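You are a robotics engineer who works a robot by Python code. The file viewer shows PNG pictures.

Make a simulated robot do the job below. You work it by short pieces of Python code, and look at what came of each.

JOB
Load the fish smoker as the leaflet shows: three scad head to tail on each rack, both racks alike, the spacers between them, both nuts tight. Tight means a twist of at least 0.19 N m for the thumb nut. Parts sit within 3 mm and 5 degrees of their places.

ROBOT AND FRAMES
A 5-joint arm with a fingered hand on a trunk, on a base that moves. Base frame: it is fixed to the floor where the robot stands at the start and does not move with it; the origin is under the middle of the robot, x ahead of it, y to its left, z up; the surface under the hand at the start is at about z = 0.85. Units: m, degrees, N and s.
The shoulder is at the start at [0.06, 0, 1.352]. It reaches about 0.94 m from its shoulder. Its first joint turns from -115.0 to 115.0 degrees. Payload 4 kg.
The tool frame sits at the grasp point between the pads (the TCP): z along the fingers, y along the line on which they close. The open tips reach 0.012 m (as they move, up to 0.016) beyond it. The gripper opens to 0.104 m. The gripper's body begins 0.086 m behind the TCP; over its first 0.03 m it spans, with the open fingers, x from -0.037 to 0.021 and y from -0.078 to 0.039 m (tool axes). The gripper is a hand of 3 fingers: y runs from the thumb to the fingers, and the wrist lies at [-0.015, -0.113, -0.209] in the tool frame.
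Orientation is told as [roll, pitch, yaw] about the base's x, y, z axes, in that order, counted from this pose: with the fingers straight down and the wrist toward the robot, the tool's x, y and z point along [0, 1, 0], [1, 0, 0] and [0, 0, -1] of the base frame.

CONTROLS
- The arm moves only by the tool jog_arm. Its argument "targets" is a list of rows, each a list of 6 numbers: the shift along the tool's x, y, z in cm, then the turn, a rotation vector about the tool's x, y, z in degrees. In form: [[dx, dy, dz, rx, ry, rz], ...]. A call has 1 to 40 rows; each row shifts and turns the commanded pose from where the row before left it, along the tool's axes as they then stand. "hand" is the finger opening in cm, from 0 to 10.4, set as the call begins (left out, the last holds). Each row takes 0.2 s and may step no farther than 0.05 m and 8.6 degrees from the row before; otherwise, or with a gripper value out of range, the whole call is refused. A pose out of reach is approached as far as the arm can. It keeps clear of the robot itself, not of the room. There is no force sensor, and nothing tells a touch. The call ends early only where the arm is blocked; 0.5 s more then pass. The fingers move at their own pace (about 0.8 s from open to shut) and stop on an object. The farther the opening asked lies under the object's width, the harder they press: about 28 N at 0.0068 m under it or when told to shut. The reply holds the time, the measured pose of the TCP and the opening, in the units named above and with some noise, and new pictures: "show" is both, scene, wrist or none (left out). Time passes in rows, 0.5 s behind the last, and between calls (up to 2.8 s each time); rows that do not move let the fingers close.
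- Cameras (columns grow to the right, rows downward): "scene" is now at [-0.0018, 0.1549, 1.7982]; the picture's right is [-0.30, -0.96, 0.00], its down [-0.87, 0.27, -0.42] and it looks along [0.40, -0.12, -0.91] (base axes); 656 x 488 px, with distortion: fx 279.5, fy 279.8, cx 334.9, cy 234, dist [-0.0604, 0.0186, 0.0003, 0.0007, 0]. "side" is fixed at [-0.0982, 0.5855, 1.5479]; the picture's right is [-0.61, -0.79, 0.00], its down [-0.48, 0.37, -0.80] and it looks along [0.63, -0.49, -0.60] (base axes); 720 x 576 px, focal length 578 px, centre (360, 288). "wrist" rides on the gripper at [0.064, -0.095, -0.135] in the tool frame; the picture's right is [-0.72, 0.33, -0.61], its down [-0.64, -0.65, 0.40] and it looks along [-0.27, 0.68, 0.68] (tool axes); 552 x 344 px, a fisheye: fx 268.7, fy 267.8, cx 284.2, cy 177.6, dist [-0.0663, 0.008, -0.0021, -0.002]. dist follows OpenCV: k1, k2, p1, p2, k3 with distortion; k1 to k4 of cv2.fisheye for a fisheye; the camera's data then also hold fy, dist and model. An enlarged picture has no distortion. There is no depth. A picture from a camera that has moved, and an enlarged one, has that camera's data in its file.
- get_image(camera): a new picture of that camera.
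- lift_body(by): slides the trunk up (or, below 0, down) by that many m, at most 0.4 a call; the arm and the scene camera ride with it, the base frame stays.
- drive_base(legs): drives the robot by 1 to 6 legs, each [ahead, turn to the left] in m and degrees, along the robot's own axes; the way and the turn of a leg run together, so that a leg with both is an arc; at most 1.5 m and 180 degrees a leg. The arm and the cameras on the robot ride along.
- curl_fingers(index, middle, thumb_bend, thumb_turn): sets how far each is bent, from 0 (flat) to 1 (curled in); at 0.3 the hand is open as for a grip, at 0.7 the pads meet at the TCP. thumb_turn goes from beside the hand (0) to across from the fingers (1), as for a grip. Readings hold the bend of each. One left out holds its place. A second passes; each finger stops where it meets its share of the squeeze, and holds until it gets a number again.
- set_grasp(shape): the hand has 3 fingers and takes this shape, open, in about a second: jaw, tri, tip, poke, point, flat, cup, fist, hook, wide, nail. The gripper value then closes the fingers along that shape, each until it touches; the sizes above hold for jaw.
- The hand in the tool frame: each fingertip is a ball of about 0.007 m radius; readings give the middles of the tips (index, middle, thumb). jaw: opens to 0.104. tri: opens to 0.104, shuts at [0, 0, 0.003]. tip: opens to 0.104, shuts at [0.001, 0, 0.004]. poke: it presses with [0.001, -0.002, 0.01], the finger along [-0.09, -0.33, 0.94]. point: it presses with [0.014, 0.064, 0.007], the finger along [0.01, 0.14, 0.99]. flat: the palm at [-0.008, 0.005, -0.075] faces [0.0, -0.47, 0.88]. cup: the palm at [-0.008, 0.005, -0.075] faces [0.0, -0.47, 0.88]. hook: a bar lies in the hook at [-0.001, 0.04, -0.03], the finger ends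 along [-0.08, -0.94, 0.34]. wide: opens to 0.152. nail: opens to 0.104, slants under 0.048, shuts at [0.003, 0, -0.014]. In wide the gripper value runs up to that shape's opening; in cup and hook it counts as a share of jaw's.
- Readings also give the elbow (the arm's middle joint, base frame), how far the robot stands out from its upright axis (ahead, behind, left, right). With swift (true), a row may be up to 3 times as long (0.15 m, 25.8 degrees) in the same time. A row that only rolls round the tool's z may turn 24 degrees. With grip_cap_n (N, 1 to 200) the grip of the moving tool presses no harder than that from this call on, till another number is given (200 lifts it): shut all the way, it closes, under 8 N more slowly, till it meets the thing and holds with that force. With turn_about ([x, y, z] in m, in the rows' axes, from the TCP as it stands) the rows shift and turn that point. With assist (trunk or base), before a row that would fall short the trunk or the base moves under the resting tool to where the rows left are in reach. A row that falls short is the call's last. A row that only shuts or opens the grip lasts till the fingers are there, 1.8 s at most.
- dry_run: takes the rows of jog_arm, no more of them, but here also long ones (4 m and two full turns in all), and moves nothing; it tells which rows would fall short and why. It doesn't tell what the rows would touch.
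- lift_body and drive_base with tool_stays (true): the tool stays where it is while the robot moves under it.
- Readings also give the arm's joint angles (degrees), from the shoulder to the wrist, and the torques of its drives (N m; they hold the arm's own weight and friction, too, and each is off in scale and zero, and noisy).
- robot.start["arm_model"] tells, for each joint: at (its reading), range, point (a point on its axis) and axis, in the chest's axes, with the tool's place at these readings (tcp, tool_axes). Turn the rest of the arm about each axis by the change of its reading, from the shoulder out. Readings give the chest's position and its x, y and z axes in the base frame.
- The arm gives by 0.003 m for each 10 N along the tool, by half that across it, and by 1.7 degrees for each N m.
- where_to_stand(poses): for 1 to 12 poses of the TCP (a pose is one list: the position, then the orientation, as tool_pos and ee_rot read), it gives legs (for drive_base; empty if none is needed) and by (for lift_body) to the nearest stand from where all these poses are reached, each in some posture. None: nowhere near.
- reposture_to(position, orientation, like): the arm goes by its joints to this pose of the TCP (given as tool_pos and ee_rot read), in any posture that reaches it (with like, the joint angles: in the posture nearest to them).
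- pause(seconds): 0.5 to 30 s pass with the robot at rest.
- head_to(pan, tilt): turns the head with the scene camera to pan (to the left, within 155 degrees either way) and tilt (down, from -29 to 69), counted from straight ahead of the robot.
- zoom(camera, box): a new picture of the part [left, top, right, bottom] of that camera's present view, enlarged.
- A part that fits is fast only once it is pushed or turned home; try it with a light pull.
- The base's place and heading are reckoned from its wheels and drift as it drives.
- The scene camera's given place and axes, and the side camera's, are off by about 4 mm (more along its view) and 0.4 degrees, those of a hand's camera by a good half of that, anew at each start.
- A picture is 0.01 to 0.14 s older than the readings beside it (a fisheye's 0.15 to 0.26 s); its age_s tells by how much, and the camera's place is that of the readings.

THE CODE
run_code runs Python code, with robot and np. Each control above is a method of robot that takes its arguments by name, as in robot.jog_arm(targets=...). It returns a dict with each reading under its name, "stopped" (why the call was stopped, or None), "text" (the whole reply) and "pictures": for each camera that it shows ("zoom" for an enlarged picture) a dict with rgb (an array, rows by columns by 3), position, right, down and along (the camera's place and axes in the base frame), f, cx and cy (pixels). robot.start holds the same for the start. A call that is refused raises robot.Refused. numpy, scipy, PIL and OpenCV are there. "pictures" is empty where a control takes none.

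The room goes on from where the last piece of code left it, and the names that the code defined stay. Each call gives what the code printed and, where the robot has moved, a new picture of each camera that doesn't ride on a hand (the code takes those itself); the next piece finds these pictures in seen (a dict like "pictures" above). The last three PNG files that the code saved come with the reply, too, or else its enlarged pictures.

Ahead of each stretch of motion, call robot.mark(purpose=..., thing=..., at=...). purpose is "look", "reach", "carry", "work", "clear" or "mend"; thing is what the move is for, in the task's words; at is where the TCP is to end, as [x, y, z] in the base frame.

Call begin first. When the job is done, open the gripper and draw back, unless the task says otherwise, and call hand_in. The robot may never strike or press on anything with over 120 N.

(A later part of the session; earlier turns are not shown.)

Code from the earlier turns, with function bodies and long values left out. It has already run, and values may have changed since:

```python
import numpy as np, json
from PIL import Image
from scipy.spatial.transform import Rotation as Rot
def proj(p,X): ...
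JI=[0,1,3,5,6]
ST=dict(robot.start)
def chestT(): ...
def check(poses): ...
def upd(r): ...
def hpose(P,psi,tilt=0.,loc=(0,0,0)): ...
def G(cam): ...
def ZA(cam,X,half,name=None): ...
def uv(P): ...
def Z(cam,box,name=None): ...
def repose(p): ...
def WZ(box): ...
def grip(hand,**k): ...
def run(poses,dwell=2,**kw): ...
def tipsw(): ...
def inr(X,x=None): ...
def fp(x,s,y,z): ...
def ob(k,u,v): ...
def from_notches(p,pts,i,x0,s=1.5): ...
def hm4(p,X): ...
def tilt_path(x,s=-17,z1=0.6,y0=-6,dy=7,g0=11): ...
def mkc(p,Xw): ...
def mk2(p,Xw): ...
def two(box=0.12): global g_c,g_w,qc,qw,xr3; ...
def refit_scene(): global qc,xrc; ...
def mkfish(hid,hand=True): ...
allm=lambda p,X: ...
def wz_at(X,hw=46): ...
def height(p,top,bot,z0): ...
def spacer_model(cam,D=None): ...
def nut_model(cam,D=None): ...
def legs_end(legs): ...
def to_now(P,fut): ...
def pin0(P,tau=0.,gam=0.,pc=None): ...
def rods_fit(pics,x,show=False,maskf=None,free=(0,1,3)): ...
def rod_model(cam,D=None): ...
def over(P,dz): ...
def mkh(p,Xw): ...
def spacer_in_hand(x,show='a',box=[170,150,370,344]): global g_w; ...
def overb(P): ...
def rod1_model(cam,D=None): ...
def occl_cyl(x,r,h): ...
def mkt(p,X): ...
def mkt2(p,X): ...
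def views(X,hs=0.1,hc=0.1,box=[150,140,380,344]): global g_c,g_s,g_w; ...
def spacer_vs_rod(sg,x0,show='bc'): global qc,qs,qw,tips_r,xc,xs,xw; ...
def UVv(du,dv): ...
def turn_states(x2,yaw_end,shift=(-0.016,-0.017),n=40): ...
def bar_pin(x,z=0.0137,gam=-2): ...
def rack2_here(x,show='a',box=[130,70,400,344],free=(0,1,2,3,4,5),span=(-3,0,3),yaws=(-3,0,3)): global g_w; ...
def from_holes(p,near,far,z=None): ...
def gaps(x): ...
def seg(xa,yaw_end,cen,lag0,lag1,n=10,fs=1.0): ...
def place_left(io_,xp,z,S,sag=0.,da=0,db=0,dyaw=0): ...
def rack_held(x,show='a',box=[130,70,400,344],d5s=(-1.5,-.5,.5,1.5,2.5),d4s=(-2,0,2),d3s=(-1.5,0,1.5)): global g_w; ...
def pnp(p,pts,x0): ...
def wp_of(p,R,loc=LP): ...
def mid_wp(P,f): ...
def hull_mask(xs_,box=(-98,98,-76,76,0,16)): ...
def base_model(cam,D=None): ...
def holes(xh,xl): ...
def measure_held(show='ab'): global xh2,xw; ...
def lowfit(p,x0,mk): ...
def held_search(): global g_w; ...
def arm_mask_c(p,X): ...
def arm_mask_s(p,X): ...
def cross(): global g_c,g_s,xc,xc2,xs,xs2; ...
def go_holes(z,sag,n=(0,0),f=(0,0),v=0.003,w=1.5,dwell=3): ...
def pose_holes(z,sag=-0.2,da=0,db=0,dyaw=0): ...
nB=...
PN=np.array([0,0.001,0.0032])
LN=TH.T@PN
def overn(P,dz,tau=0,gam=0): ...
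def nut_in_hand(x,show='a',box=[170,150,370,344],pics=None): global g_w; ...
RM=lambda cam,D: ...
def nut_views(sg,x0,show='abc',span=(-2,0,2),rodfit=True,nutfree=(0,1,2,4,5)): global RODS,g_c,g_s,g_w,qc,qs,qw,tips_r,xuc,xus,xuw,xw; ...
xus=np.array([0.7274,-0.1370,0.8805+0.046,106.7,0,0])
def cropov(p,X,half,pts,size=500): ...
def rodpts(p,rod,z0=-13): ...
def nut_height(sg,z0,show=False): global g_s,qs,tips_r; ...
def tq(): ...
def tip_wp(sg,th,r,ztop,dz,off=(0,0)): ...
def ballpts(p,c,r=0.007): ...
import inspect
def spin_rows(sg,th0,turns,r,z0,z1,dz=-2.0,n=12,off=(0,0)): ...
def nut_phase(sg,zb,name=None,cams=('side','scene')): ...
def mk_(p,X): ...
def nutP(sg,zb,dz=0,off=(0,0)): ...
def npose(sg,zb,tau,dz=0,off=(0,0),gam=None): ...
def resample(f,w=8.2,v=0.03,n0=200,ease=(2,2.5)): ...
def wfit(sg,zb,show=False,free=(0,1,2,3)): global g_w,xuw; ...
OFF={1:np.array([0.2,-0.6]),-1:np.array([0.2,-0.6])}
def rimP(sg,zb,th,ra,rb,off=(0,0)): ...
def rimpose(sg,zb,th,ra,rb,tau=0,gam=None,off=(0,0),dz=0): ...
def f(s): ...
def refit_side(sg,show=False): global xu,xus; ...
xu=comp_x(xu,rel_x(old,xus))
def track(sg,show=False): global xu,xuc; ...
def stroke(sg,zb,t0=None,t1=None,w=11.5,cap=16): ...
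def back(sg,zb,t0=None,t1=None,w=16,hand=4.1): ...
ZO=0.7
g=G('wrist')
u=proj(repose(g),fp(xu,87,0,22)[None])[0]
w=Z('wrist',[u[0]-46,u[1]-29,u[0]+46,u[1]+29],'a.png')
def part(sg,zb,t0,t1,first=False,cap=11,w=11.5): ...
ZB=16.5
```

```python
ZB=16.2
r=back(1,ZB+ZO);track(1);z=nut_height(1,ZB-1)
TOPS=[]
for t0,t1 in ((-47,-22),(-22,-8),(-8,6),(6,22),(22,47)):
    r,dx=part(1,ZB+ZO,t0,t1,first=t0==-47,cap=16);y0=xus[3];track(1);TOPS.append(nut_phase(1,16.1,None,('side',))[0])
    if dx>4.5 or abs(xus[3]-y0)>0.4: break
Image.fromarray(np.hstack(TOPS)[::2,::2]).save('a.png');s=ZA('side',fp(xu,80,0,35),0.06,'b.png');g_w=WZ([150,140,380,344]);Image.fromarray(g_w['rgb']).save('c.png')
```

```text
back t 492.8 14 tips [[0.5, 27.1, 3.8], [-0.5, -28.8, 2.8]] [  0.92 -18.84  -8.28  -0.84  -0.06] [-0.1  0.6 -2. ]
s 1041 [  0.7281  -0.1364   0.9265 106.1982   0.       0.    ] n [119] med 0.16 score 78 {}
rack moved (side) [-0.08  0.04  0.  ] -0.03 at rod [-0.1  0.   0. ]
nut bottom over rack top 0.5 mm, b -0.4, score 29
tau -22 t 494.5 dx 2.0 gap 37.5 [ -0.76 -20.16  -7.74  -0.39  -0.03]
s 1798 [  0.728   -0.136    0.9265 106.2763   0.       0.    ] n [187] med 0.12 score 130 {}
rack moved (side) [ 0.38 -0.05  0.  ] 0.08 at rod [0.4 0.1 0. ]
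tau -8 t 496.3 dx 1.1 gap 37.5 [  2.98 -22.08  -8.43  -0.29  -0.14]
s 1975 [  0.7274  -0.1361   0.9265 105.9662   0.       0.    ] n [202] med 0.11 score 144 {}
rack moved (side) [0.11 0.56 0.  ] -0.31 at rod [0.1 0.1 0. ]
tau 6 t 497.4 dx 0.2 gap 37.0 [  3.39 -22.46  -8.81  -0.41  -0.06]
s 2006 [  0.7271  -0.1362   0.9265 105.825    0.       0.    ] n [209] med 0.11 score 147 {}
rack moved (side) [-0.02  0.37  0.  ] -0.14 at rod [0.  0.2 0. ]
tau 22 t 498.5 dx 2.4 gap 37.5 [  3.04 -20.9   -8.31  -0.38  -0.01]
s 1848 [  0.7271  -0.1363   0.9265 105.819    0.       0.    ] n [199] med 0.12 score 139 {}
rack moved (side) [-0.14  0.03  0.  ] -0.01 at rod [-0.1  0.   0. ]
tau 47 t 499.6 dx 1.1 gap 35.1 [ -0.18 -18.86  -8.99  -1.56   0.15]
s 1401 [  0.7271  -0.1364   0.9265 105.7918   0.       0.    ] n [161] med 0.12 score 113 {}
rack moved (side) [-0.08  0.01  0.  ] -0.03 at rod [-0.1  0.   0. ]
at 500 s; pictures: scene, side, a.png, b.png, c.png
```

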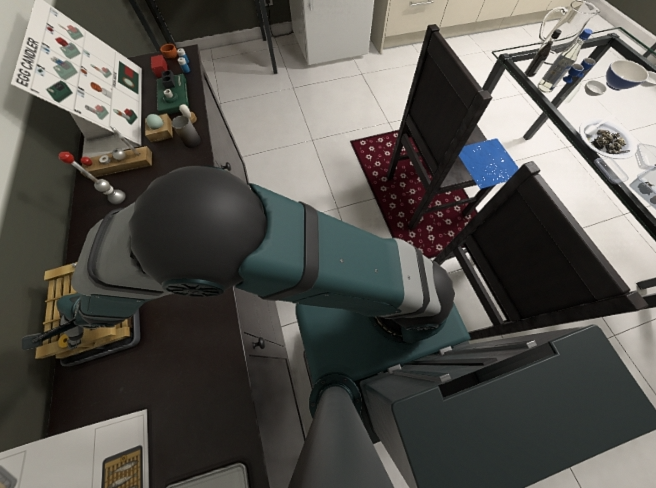

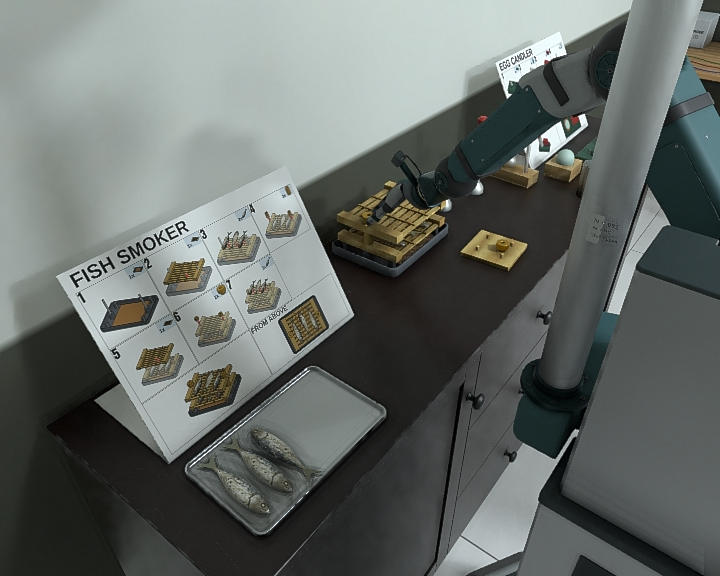

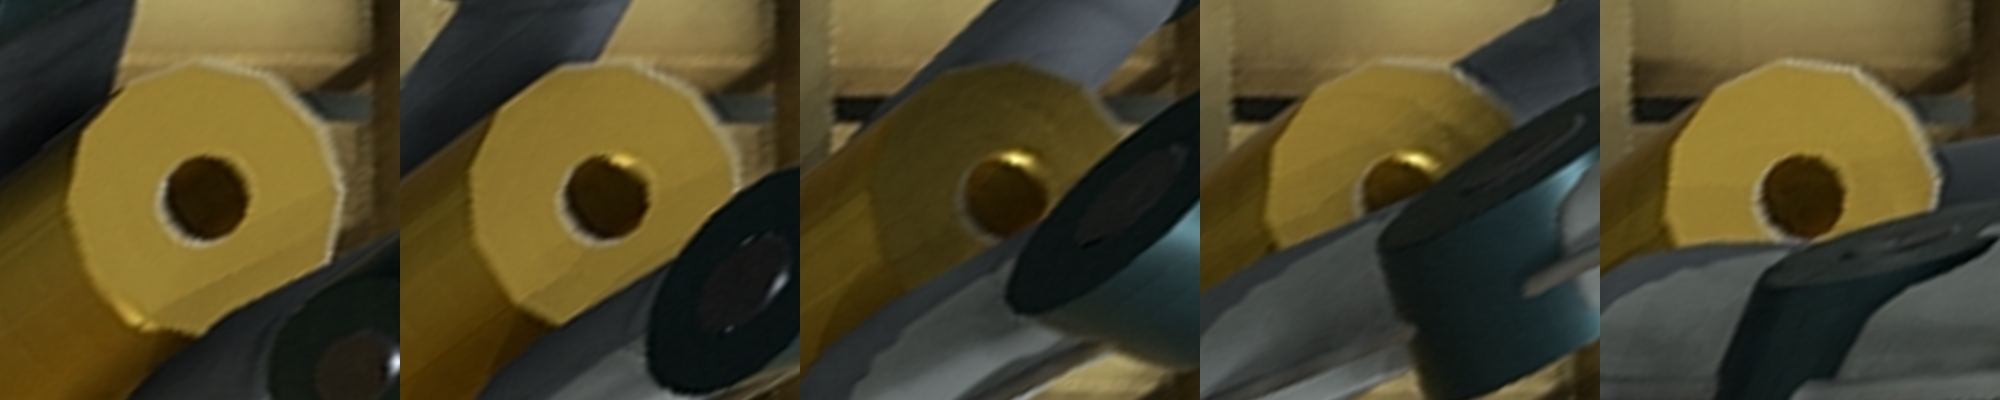

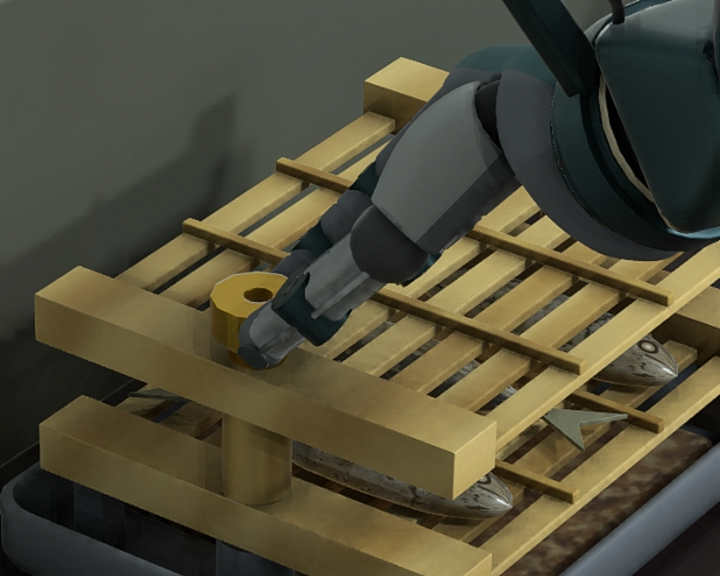

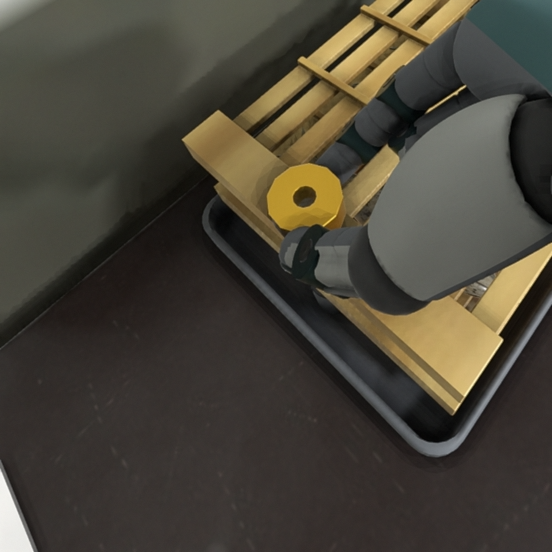

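```python
ZB=16.0
r=back(1,ZB+ZO,47,-16,w=14);track(1);z=nut_height(1,ZB-1)
def J7(n=1): return tq()[4]
TOPS=[nut_phase(1,16.1,None,('side',))[0]];print('free',tq())
for t0,t1 in ((-16,-8),(-8,-1),(-1,6)):
    r,dx=part(1,ZB+ZO,t0,t1,first=t0==-16,cap=20,w=6);y0=xus[3];track(1);TOPS.append(nut_phase(1,16.1,None,('side',))[0])
    if dx>5.5 or abs(xus[3]-y0)>0.6: break
Image.fromarray(np.hstack(TOPS)[::2,::2]).save('a.png');s=ZA('side',fp(xu,80,0,35),0.06,'b.png');g_w=WZ([150,140,380,344]);Image.fromarray(g_w['rgb']).save('c.png')
```

```text
back t 502.5 12 tips [[-0.5, 27.8, 3.6], [-0.1, -29.8, 3.3]] [  0.79 -20.3   -8.99  -0.6   -0.01] [ 0.9 -0.8 -0.2]
s 1843 [  0.7271  -0.1363   0.9265 105.8314   0.       0.    ] n [189] med 0.11 score 135 {}
rack moved (side) [ 0.08 -0.04  0.  ] 0.04 at rod [0.1 0.  0. ]
nut bottom over rack top 0.5 mm, b -0.6, score 63
free [  0.79 -20.3   -8.99  -0.6   -0.01]
tau -8 t 504.2 dx 1.0 gap 37.4 [  1.04 -22.07  -8.12  -0.14  -0.08]
s 1964 [  0.7271  -0.1362   0.9265 105.8369   0.       0.    ] n [207] med 0.12 score 142 {}
rack moved (side) [ 0.16 -0.03  0.  ] 0.01 at rod [0.2 0.  0. ]
tau -1 t 505.5 dx 3.6 gap 35.8 [  2.02 -20.63  -7.71   0.12  -0.06]
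s 1969 [  0.727   -0.1361   0.9265 105.8345   0.       0.    ] n [203] med 0.11 score 147 {}
rack moved (side) [0.05 0.07 0.  ] -0.0 at rod [0.1 0.1 0. ]
tau 6 t 506.7 dx 2.4 gap 35.6 [  1.8  -21.19  -7.91  -0.15   0.05]
s 1985 [  0.727   -0.1363   0.9265 105.8846   0.       0.    ] n [208] med 0.11 score 147 {}
rack moved (side) [-0.09  0.09  0.  ] 0.05 at rod [-0.1  0.2  0. ]
at 507 s; pictures: scene, side, a.png, b.png, c.png
```

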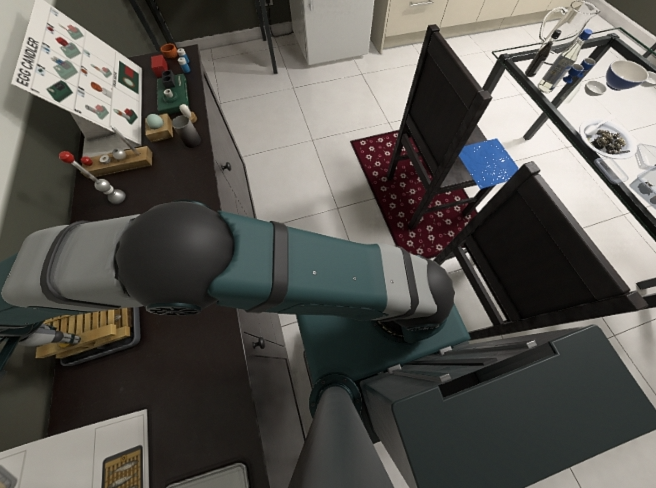

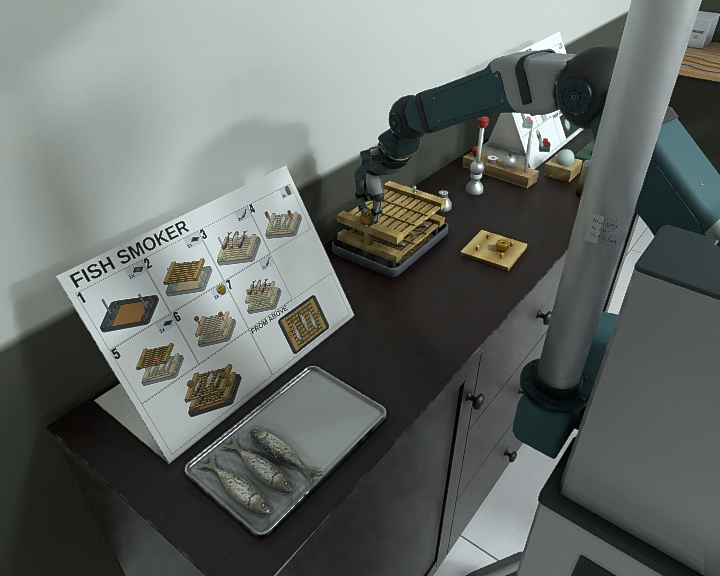

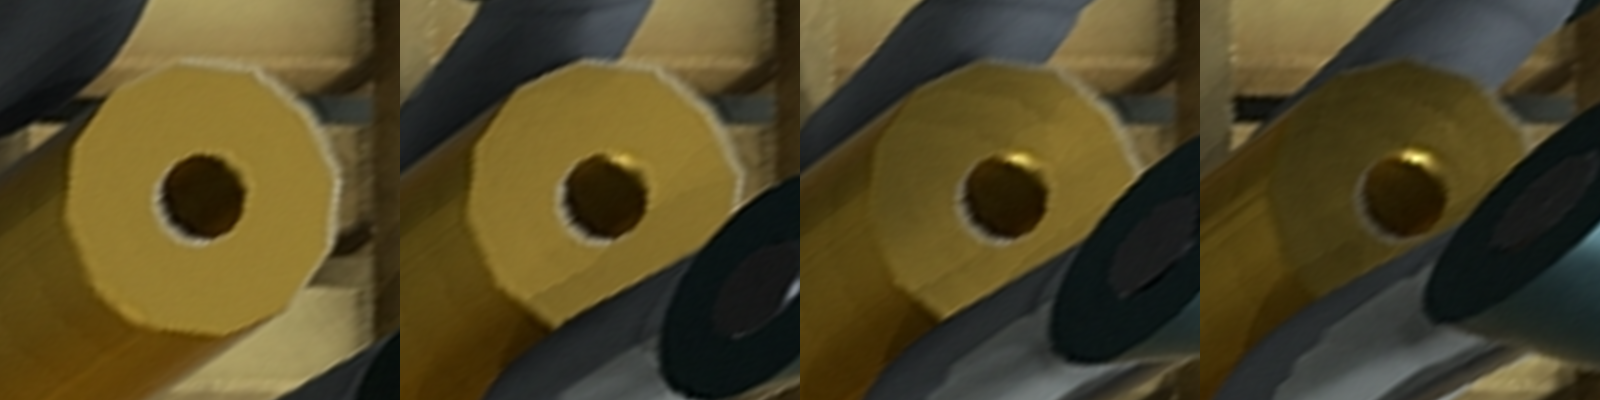

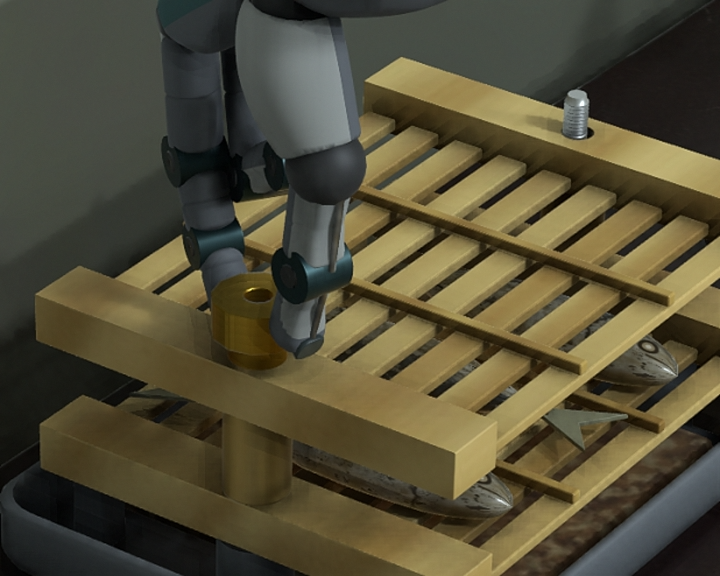

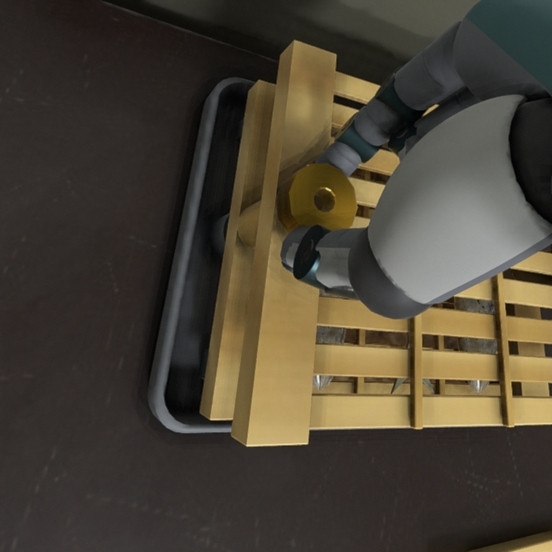

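```python
rr=[robot.get_image(camera='side') for i in range(3)];print(rr[0].keys(),[r.get('joint torques') for r in rr],[r.get('time_s') for r in rr])
r=robot.dry_run(targets=[[0,0,0,0,0,0]]);print(r.keys(),r.get('joint torques'))
```

```text
dict_keys(['stopped', 'text', 'taken', 'pictures']) [None, None, None] [None, None, None]
dict_keys(['stopped', 'text', 'every row is in reach', 'fingertips at the last pose, as now bent (base frame)', 'pictures']) None
at 507 s; pictures: scene, side
```

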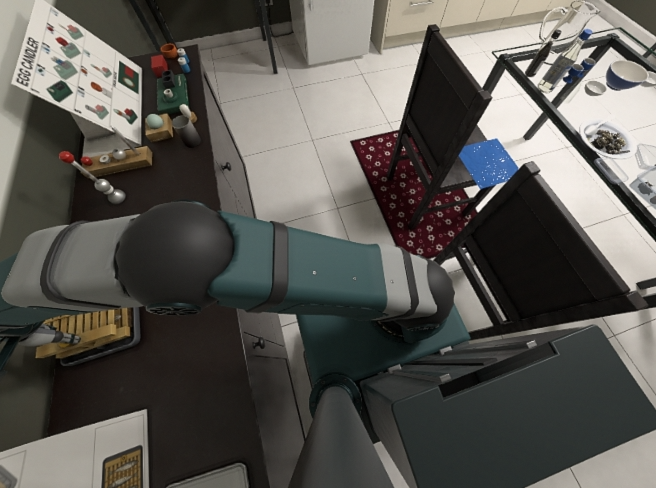

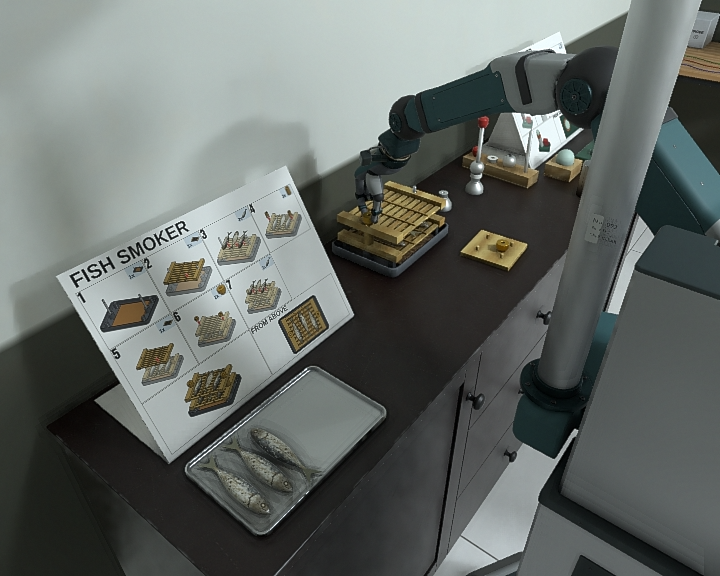

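```python
from scipy.ndimage import gaussian_filter
def phase_of(im,R=13.75):
    I=gaussian_filter(im.astype(float),(3,3,0));gy,gx=np.gradient(I,axis=(0,1));best=[]
    s=np.linspace(.12,.88,8)
    for ph in np.arange(0,30,1.):
        a=np.radians(ph+30*np.arange(13));V=np.c_[np.sin(a),-np.cos(a)]*R*20   # CW from the far side
        Pp=(V[:-1,None]*(1-s)[None,:,None]+V[1:,None]*s[None,:,None]);N=(V[:-1]+V[1:]);N/=np.linalg.norm(N,axis=1)[:,None];b=(0,)
        for cx in range(388,421,3):
            for cy in range(382,415,3):
                x=np.round(Pp[...,0]+cx).astype(int);y=np.round(Pp[...,1]+cy).astype(int)
                g=np.abs(gx[y,x]*N[:,None,None,0]+gy[y,x]*N[:,None,None,1]).sum(2)
                sc=np.sqrt(np.minimum(g,8)).mean()
                if sc>b[0]: b=(sc,ph,cx,cy)
        best.append(b)
    sc=np.array([b[0] for b in best]);z=np.sum((sc-sc.mean())*np.exp(2j*np.pi*np.arange(30)/30))
    return round((np.angle(z)*30/2/np.pi)%30,1),max(best)[1:],round(abs(z),2)
for t in TOPS: print(phase_of(t))
def avg(n=3):
    T=[tq()]
    for i in range(n-1):
        r=robot.pause(seconds=0.5);upd(r);T.append(tq())
    print('torques',np.round(np.mean(T,0),2),'J7',[t[4] for t in T]);return np.mean(T,0)
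for t0,t1 in ((6,13),(13,22)):
    r,dx=part(1,ZB+ZO,t0,t1,cap=20,w=6);y0=xus[3];track(1);TOPS.append(nut_phase(1,16.1,None,('side',))[0]);print(phase_of(TOPS[-1]))
    if dx>5.5 or abs(xus[3]-y0)>0.6: break
Image.fromarray(np.hstack(TOPS[-3:])[::2,::2]).save('a.png');s=ZA('side',fp(xu,80,0,35),0.06,'b.png');g_w=WZ([150,140,380,344]);Image.fromarray(g_w['rgb']).save('c.png')
```

```text
(np.float64(21.0), (np.float64(21.0), 394, 400), np.float64(1.43))
(np.float64(20.5), (np.float64(20.0), 406, 382), np.float64(0.87))
(np.float64(16.0), (np.float64(12.0), 397, 391), np.float64(0.35))
(np.float64(29.4), (np.float64(1.0), 409, 394), np.float64(0.47))
tau 13 t 507.9 dx 0.1 gap 37.6 [ -1.7  -21.1   -8.57  -0.7    0.09]
s 1958 [  0.7269  -0.1363   0.9265 105.9044   0.       0.    ] n [205] med 0.14 score 144 {}
rack moved (side) [-0.04  0.04  0.  ] 0.02 at rod [0.  0.1 0. ]
(np.float64(9.6), (np.float64(8.0), 397, 388), np.float64(0.62))
tau 22 t 508.9 dx 1.3 gap 34.9 [ -1.56 -21.28  -9.25  -1.19   0.16]
s 1802 [  0.727   -0.1365   0.9265 105.8513   0.       0.    ] n [193] med 0.11 score 136 {}
rack moved (side) [-0.18 -0.03  0.  ] -0.05 at rod [-0.2 -0.1  0. ]
(np.float64(11.7), (np.float64(11.0), 400, 382), np.float64(1.49))
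at 509 s; pictures: scene, side, a.png, b.png, c.png
```

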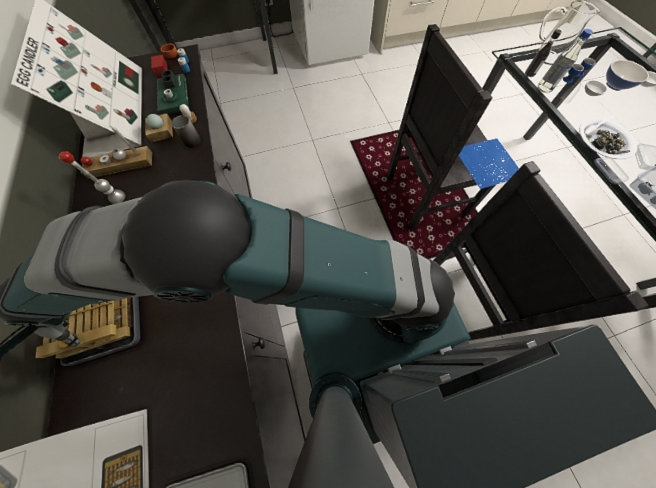

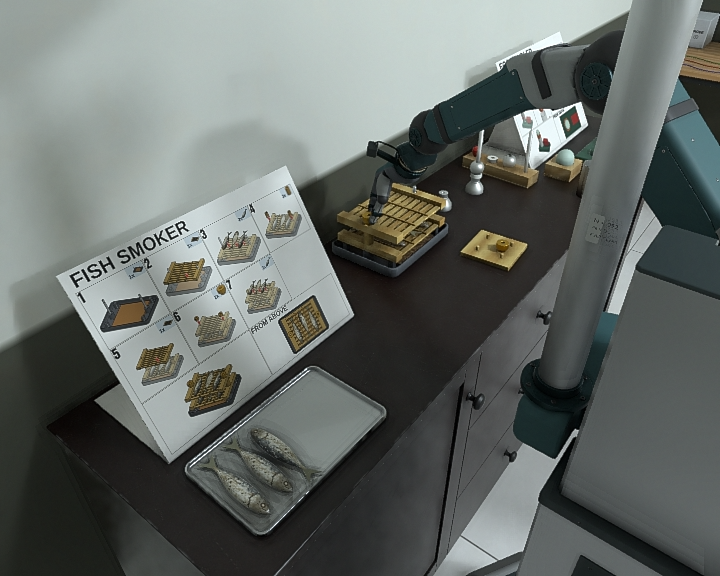

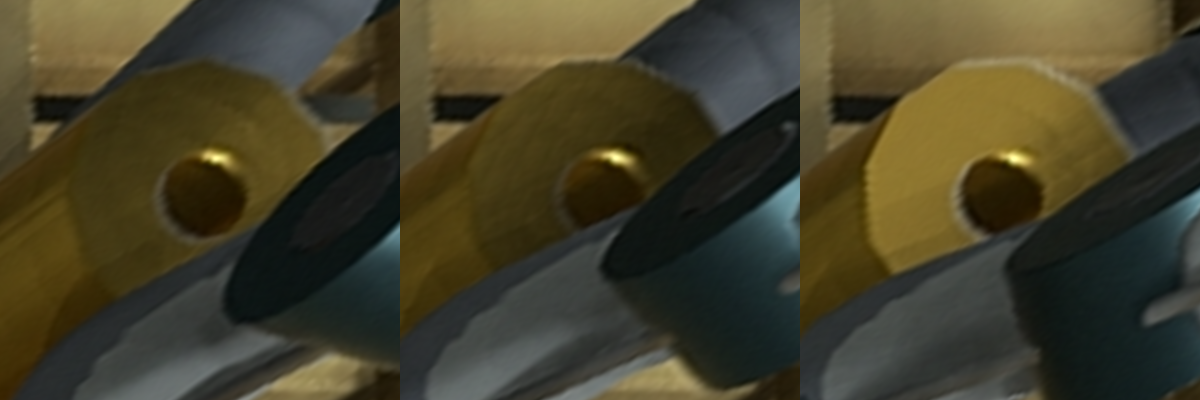

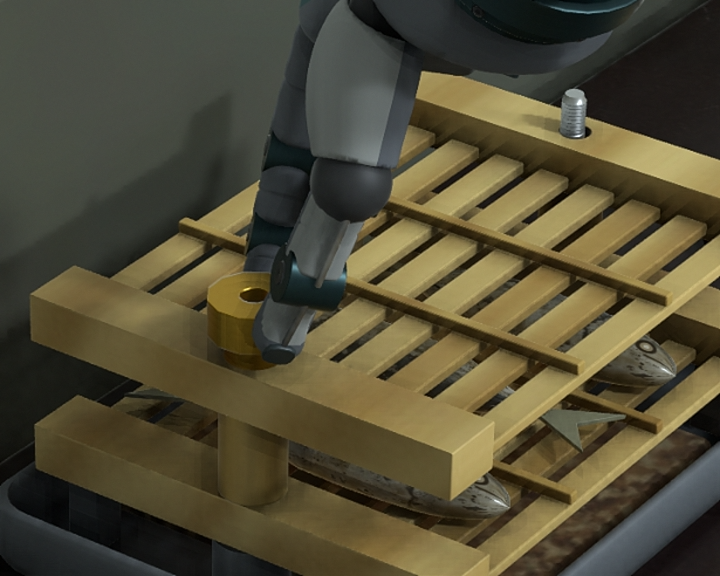

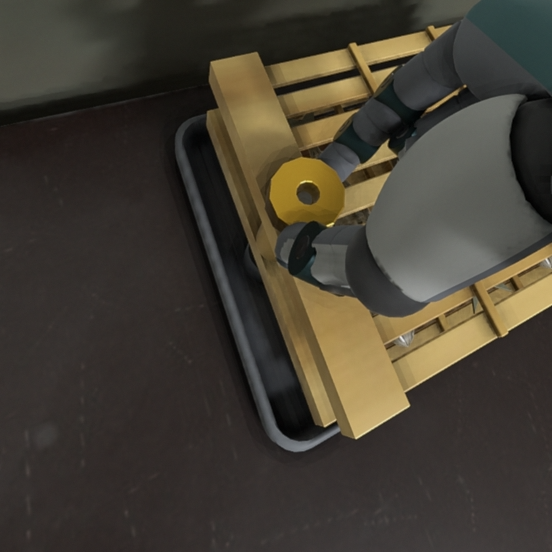

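```python
AM=robot.start['arm_model']
def axes_world():
    q=np.array(ST['joint angles']);c,Rc=chestT();R=np.eye(3);t=np.zeros(3);out=[]
    for i in JI:
        a=np.array(AM['axis'][i]);p=np.array(AM['point'][i]);aw=R@a;pw=R@p+t;out.append((c+Rc@pw,Rc@aw))
        Ri=Rot.from_rotvec(np.radians(q[i]-AM['at'][i])*aw).as_matrix();t=Ri@(t-pw)+pw;R=Ri@R
    return out
def wrench(dT_,P):
    A=np.array([np.r_[np.cross(a,P-p),a[2]] for p,a in axes_world()]);sg=np.array([.45,.7,.35,.12,.035])
    x=np.linalg.lstsq(A/sg[:,None],dT_/sg,rcond=None)[0];C=np.linalg.inv((A/sg[:,None]).T@(A/sg[:,None]))
    print('F',np.round(x[:3],1),'Mz %.2f +- %.2f'%(x[3],np.sqrt(C[3,3])),'res',np.round(A@x-dT_,2));return x
TL=avg(3)
r=grip(4.1);TF=avg(3)
x=wrench(TL-TF,nutP(1,16));print(phase_of(nut_phase(1,16.1,None,('side',))[0]))
```

```text
torques [ -1.33 -20.95  -9.43  -1.13   0.14] J7 [np.float64(0.16), np.float64(0.11), np.float64(0.16)]
t 511.6 width 0.0421 tips [[0.1, 27.8, 4.5], [-9.1, -4.2, -47.9], [0.0, -28.6, 4.1]] pos [0.6849, -0.0753, 0.9603] [  0.74 -19.73  -8.59  -0.81  -0.08]
torques [  0.81 -19.83  -8.52  -0.79  -0.08] J7 [np.float64(-0.08), np.float64(-0.09), np.float64(-0.08)]
F [0.9 3.4 1.4] Mz -0.13 +- 0.05 res [-0.    0.03 -0.02  0.   -0.  ]
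(np.float64(11.3), (np.float64(10.0), 400, 385), np.float64(1.25))
at 513 s; pictures: scene, side, 1213_zoom.png
```

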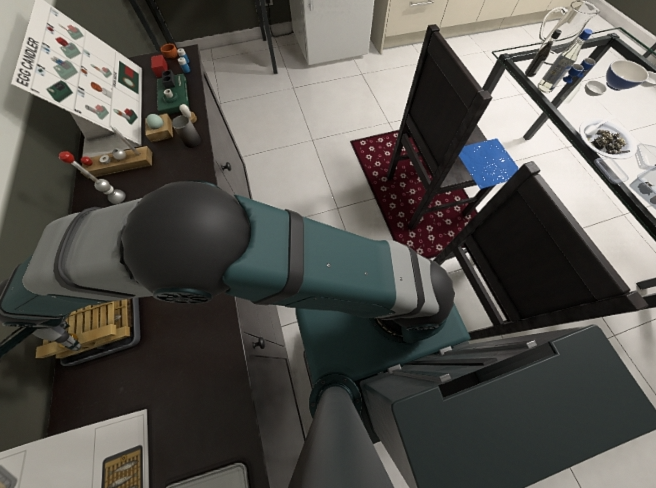

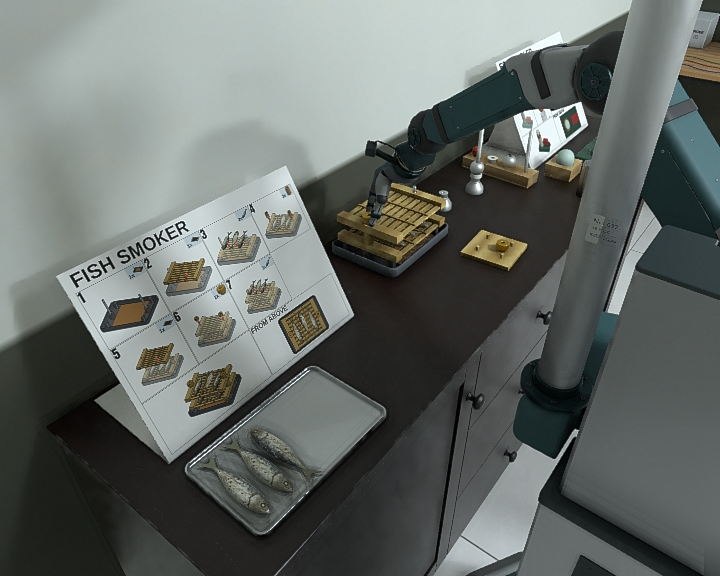

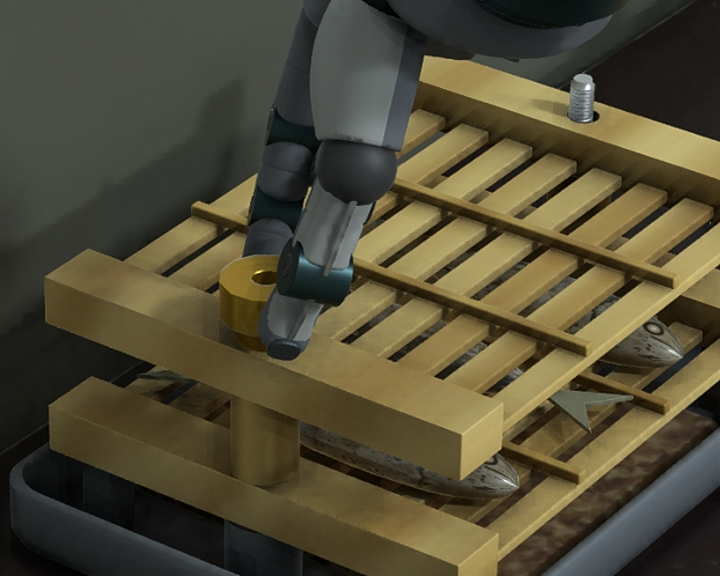

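```python
def tpose(sg,tau,dz=0,gam=4.,zb=16.0): return hpose(*pin0(nutP(sg,zb+0.3,dz,OFF[sg]),tau,gam,pc=PN)[0],LN)
OFF[1]=np.array([0.7,-0.4])
ps=resample(lambda s:tpose(1,22-30*s,22*min(1,s*2.2)**.8 if s>0 else 0,10-5*s),n0=30,v=0.012,w=8.2);check(ps)
r=run(ps,dwell=0)
r=robot.set_grasp(shape='tri');upd(r);print(r['fingertips'])
ps=resample(lambda s:tpose(1,-8-10*s,22*(1-s),5-s),n0=20,v=0.007)
r=run(ps,dwell=2,hand=4.0);print(ST['fingertips']);wfit(1,16);print(inr(tipsw(),xuw));Image.fromarray(g_w['rgb']).save('c.png');s=ZA('side',fp(xu,80,0,35),0.06,'b.png')
```

```text
n 9 reach 0.572..0.600 roll [-38.  15.] az [-1.  1.]
t 514.8 stopped None pos [ 0.6852 -0.0751  0.9803] err mm [ 0.1 -1.4 -1.9] deg [ 0.02 -0.1  -0.09] q [-78.1  41.7  76.5  28.8 -14.8] chest [-0.0094, -0.037, 1.1061]
[[0.0083, 0.0563, 0.0034], [-0.0099, 0.0516, 0.0043], [-0.0002, -0.0593, 0.0018]]
t 517.7 stopped None pos [ 0.6835 -0.073   0.9585] err mm [-1.3  0.5 -1.6] deg [ 0.18  0.31 -0.28] q [-79.   41.6  81.8  19.9 -30.5] chest [-0.0095, -0.0371, 1.1061]
[[0.0077, 0.0273, 0.0042], [-0.0088, 0.0272, 0.0042], [0.0, -0.0276, 0.0037]]
w 1582 [  0.7106  -0.1578   0.9288 105.2223   0.       0.    ] n [166] med 0.14 score 110 {}
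tips [[99.3, -22.4, 23.0], [81.5, 29.7, 29.7]] mid-nut [ 3.2  3.8 -3.8]
[[ 99.3 -22.4  23. ]
 [ 83.9 -25.7  28.1]
 [ 81.5  29.7  29.7]]
at 518 s; pictures: scene, side, c.png, b.png
```

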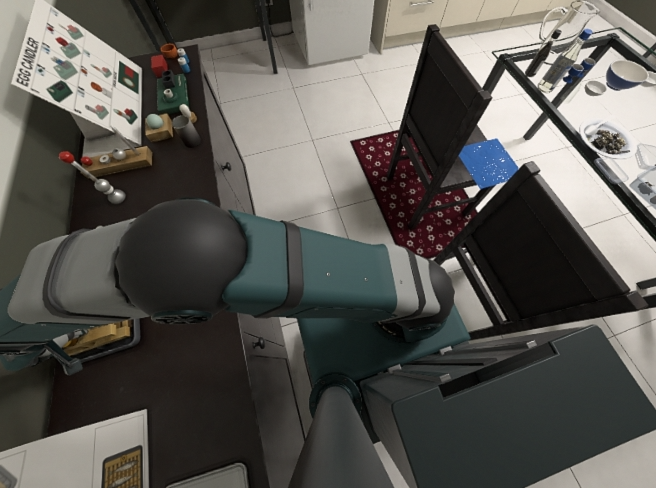

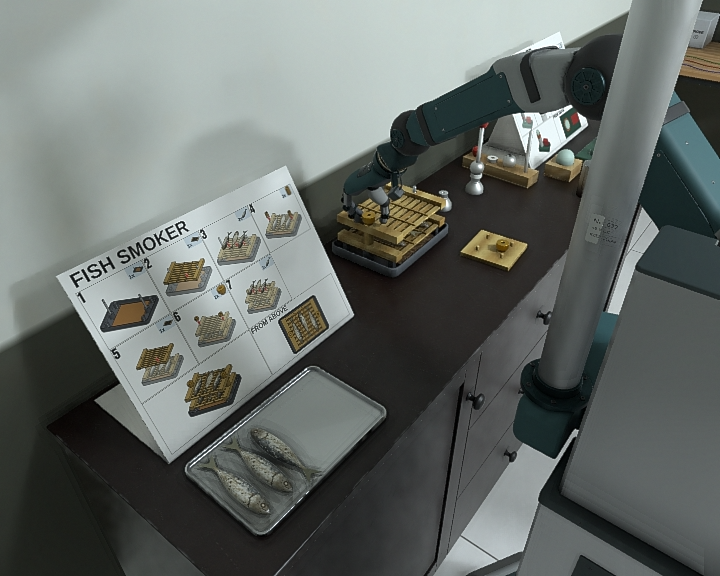

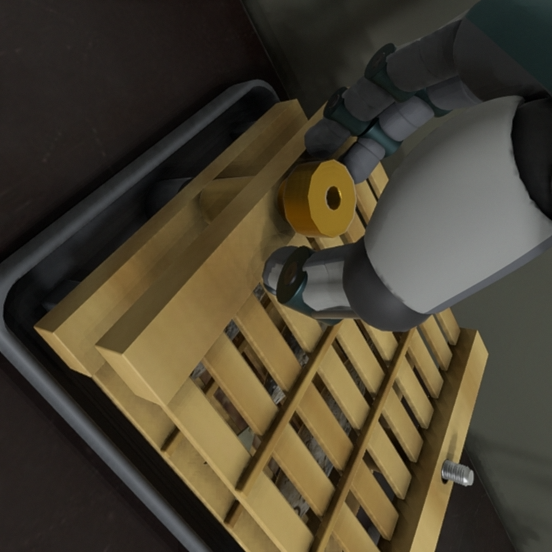

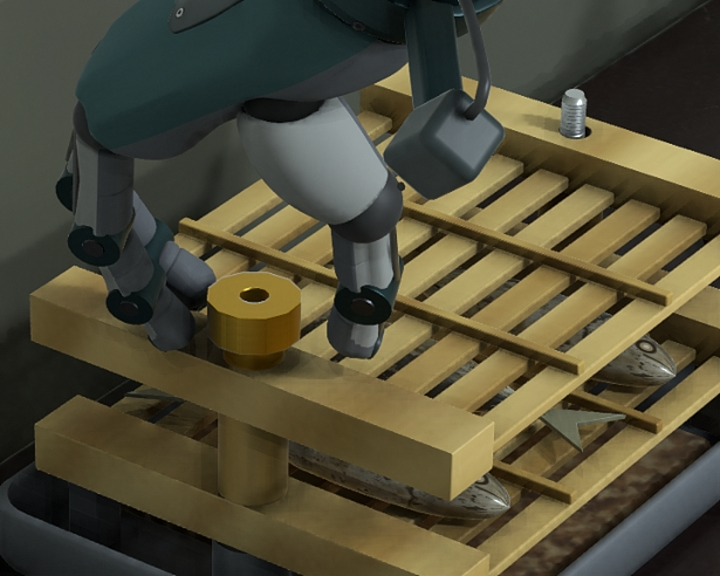

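```python
OFF[1]=np.array([1.0,-2.0]);DZ=3.0
r=run([tpose(1,-18,DZ)],dwell=1);T0=avg(2)
r=grip(0,grip_cap_n=200)
TOPS=[nut_phase(1,16.3,None,('side',))[0]];print(phase_of(TOPS[-1]));wrench(tq()-T0,nutP(1,16))
for t0,t1 in ((-18,-8),(-8,0),(0,8)):
    ps=resample(lambda s:tpose(1,t0+(t1-t0)*s,DZ),w=5,n0=12,ease=(1.5,1.5));r=run(ps,dwell=0,quiet=True)
    print('tau',t1,np.round(1000*np.array(r['fingertips']),1).tolist(),tq());wrench(tq()-T0,nutP(1,16))
    y0=xus[3];track(1);TOPS.append(nut_phase(1,16.3,None,('side',))[0]);print(phase_of(TOPS[-1]))
    if abs(xus[3]-y0)>0.6: break
Image.fromarray(np.hstack(TOPS)[::2,::2]).save('a.png');s=ZA('side',fp(xu,80,0,35),0.06,'b.png');g_w=WZ([150,140,380,344]);Image.fromarray(g_w['rgb']).save('c.png')
```

```text
t 518.4 stopped None pos [ 0.6848 -0.0734  0.9616] err mm [-1.5 -0.6 -1.5] deg [ 0.18  0.31 -0.44] q [-79.   41.6  81.3  20.5 -30.5] chest [-0.0095, -0.0371, 1.1061]
torques [  0.65 -19.94  -8.7   -0.74  -0.06] J7 [np.float64(-0.04), np.float64(-0.08)]
t 520.5 width 0.0222 tips [[8.8, 18.9, 3.0], [-9.0, 18.0, 4.5], [0.1, -16.3, 2.3]] pos [0.6857, -0.0737, 0.9611] [  0.26 -20.47  -8.79  -0.93  -0.05]
(np.float64(11.6), (np.float64(14.0), 388, 391), np.float64(0.7))
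F [0.6 0.6 0.2] Mz 0.01 +- 0.05 res [-0.    0.34 -0.22  0.04 -0.  ]
tau -8 [[9.8, 16.7, 4.4], [-8.8, 17.7, 3.3], [-1.9, -15.5, 2.2]] [  2.16 -21.35  -9.72  -0.91  -0.02]
F [-0.2 -2.   2.4] Mz -0.14 +- 0.05 res [ 0.   -0.17  0.1  -0.02  0.  ]
s 1878 [  0.727   -0.1362   0.9265 105.9098   0.       0.    ] n [200] med 0.13 score 136 {}
rack moved (side) [0.22 0.   0.  ] 0.06 at rod [0.2 0.1 0. ]
(np.float64(11.3), (np.float64(10.0), 394, 388), np.float64(0.74))
tau 0 [[8.0, 17.8, 3.6], [-9.6, 18.2, 4.4], [-1.9, -15.5, 2.2]] [  2.76 -21.71  -8.8   -0.52   0.11]
F [-2.3 -2.7  2.7] Mz -0.33 +- 0.05 res [-0.    0.28 -0.17  0.03 -0.  ]
s 1963 [  0.7269  -0.1363   0.9265 105.902    0.       0.    ] n [205] med 0.12 score 146 {}
rack moved (side) [-0.01  0.04  0.  ] -0.01 at rod [0. 0. 0.]
(np.float64(17.2), (np.float64(19.0), 397, 385), np.float64(0.67))
tau 8 [[8.0, 17.8, 3.6], [-9.5, 17.3, 2.7], [-1.9, -15.5, 2.2]] [  1.47 -20.31  -8.15  -0.29   0.24]
F [-2.6 -0.7  1.1] Mz -0.43 +- 0.05 res [-0.    0.04 -0.03  0.   -0.  ]
s 1982 [  0.7269  -0.1362   0.9265 105.9049   0.       0.    ] n [210] med 0.11 score 149 {}
rack moved (side) [0.05 0.02 0.  ] 0.0 at rod [0. 0. 0.]
(np.float64(13.2), (np.float64(16.0), 409, 406), np.float64(0.15))
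at 525 s; pictures: scene, side, a.png, b.png, c.png
```

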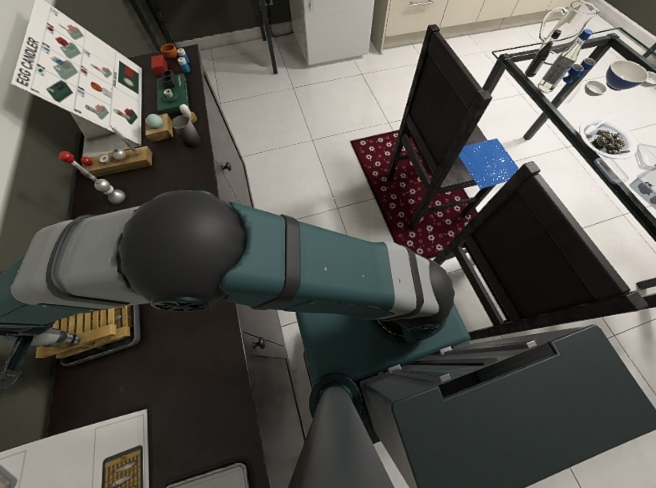

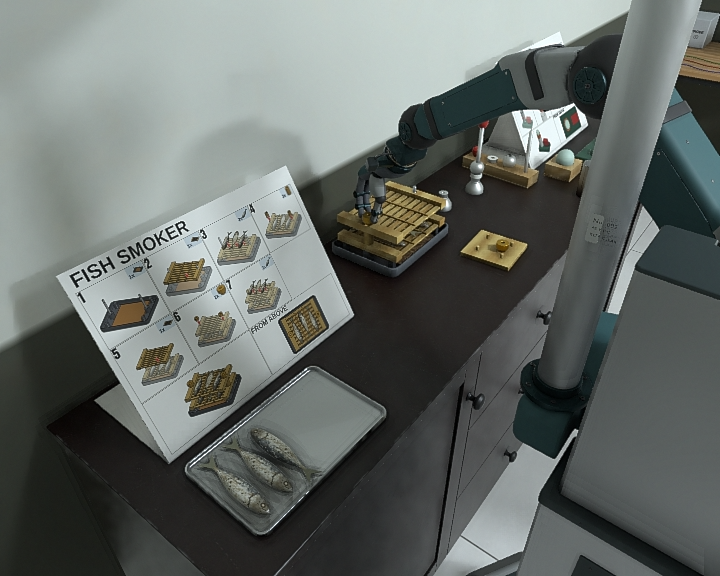

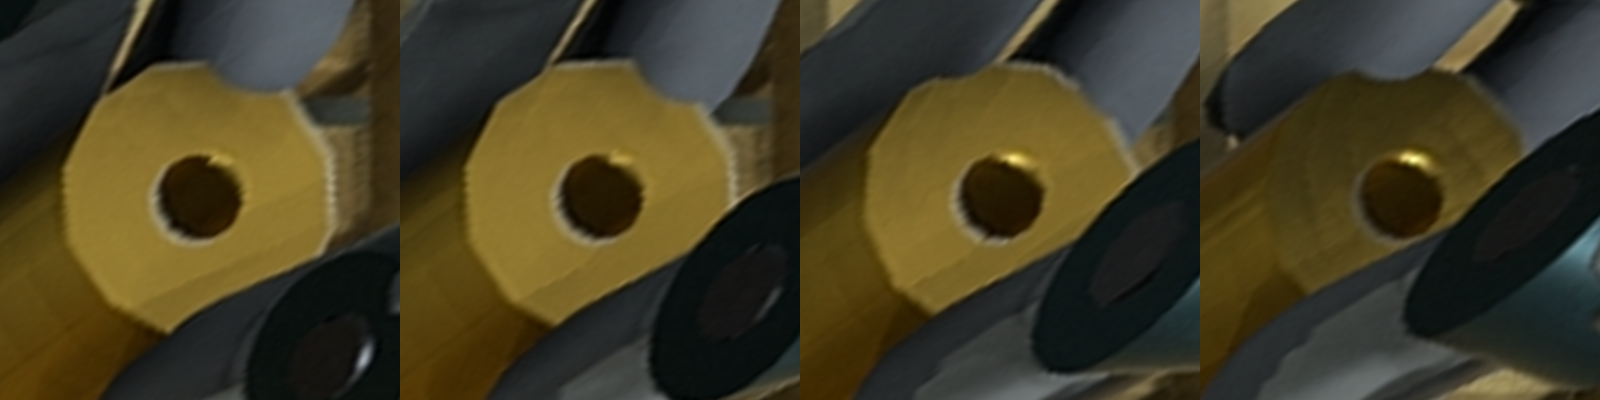

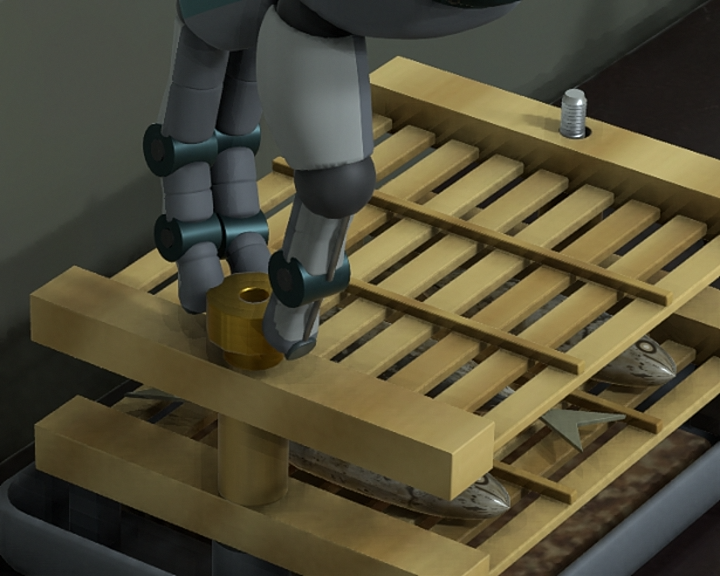

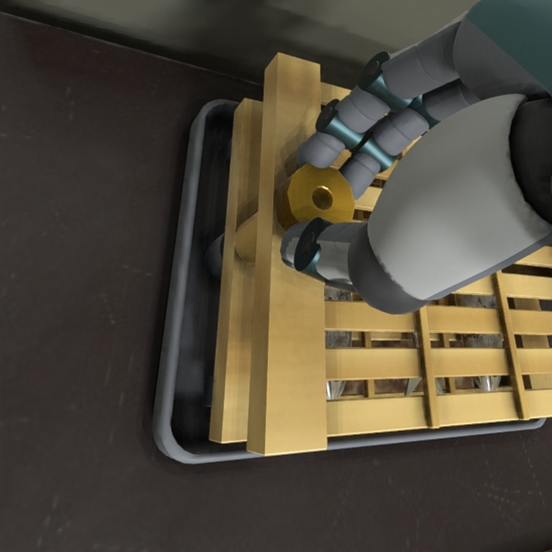

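```python
TL=avg(2)
robot.mark(purpose='clear',thing='left thumb nut',at=[float(v) for v in nutP(1,16,40)])
r=grip(4.0);TF=avg(2)
x=wrench(TL-TF,nutP(1,16));top=nut_phase(1,16.3,'a.png',('side',))[0];print(phase_of(top));z=nut_height(1,15.5)
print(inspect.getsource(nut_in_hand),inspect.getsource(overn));print(nB,uv(nB))
```

```text
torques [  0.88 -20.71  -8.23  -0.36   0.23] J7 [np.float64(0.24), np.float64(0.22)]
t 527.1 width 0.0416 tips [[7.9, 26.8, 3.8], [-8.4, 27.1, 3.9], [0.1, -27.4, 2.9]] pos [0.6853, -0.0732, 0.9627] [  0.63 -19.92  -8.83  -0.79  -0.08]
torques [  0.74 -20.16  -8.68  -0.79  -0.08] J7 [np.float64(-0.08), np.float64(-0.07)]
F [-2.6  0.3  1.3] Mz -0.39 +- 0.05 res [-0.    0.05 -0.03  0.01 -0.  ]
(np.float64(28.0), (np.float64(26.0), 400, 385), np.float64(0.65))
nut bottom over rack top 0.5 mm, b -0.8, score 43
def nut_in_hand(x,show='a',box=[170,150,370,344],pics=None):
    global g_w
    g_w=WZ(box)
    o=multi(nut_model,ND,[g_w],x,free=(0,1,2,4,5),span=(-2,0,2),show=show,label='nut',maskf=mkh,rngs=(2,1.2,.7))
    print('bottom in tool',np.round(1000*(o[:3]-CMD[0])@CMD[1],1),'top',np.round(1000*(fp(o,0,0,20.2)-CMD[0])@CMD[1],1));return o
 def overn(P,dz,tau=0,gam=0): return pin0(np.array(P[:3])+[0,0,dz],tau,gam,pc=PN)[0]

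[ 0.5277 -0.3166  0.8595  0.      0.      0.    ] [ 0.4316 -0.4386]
at 528 s; pictures: scene, side, a.png
```

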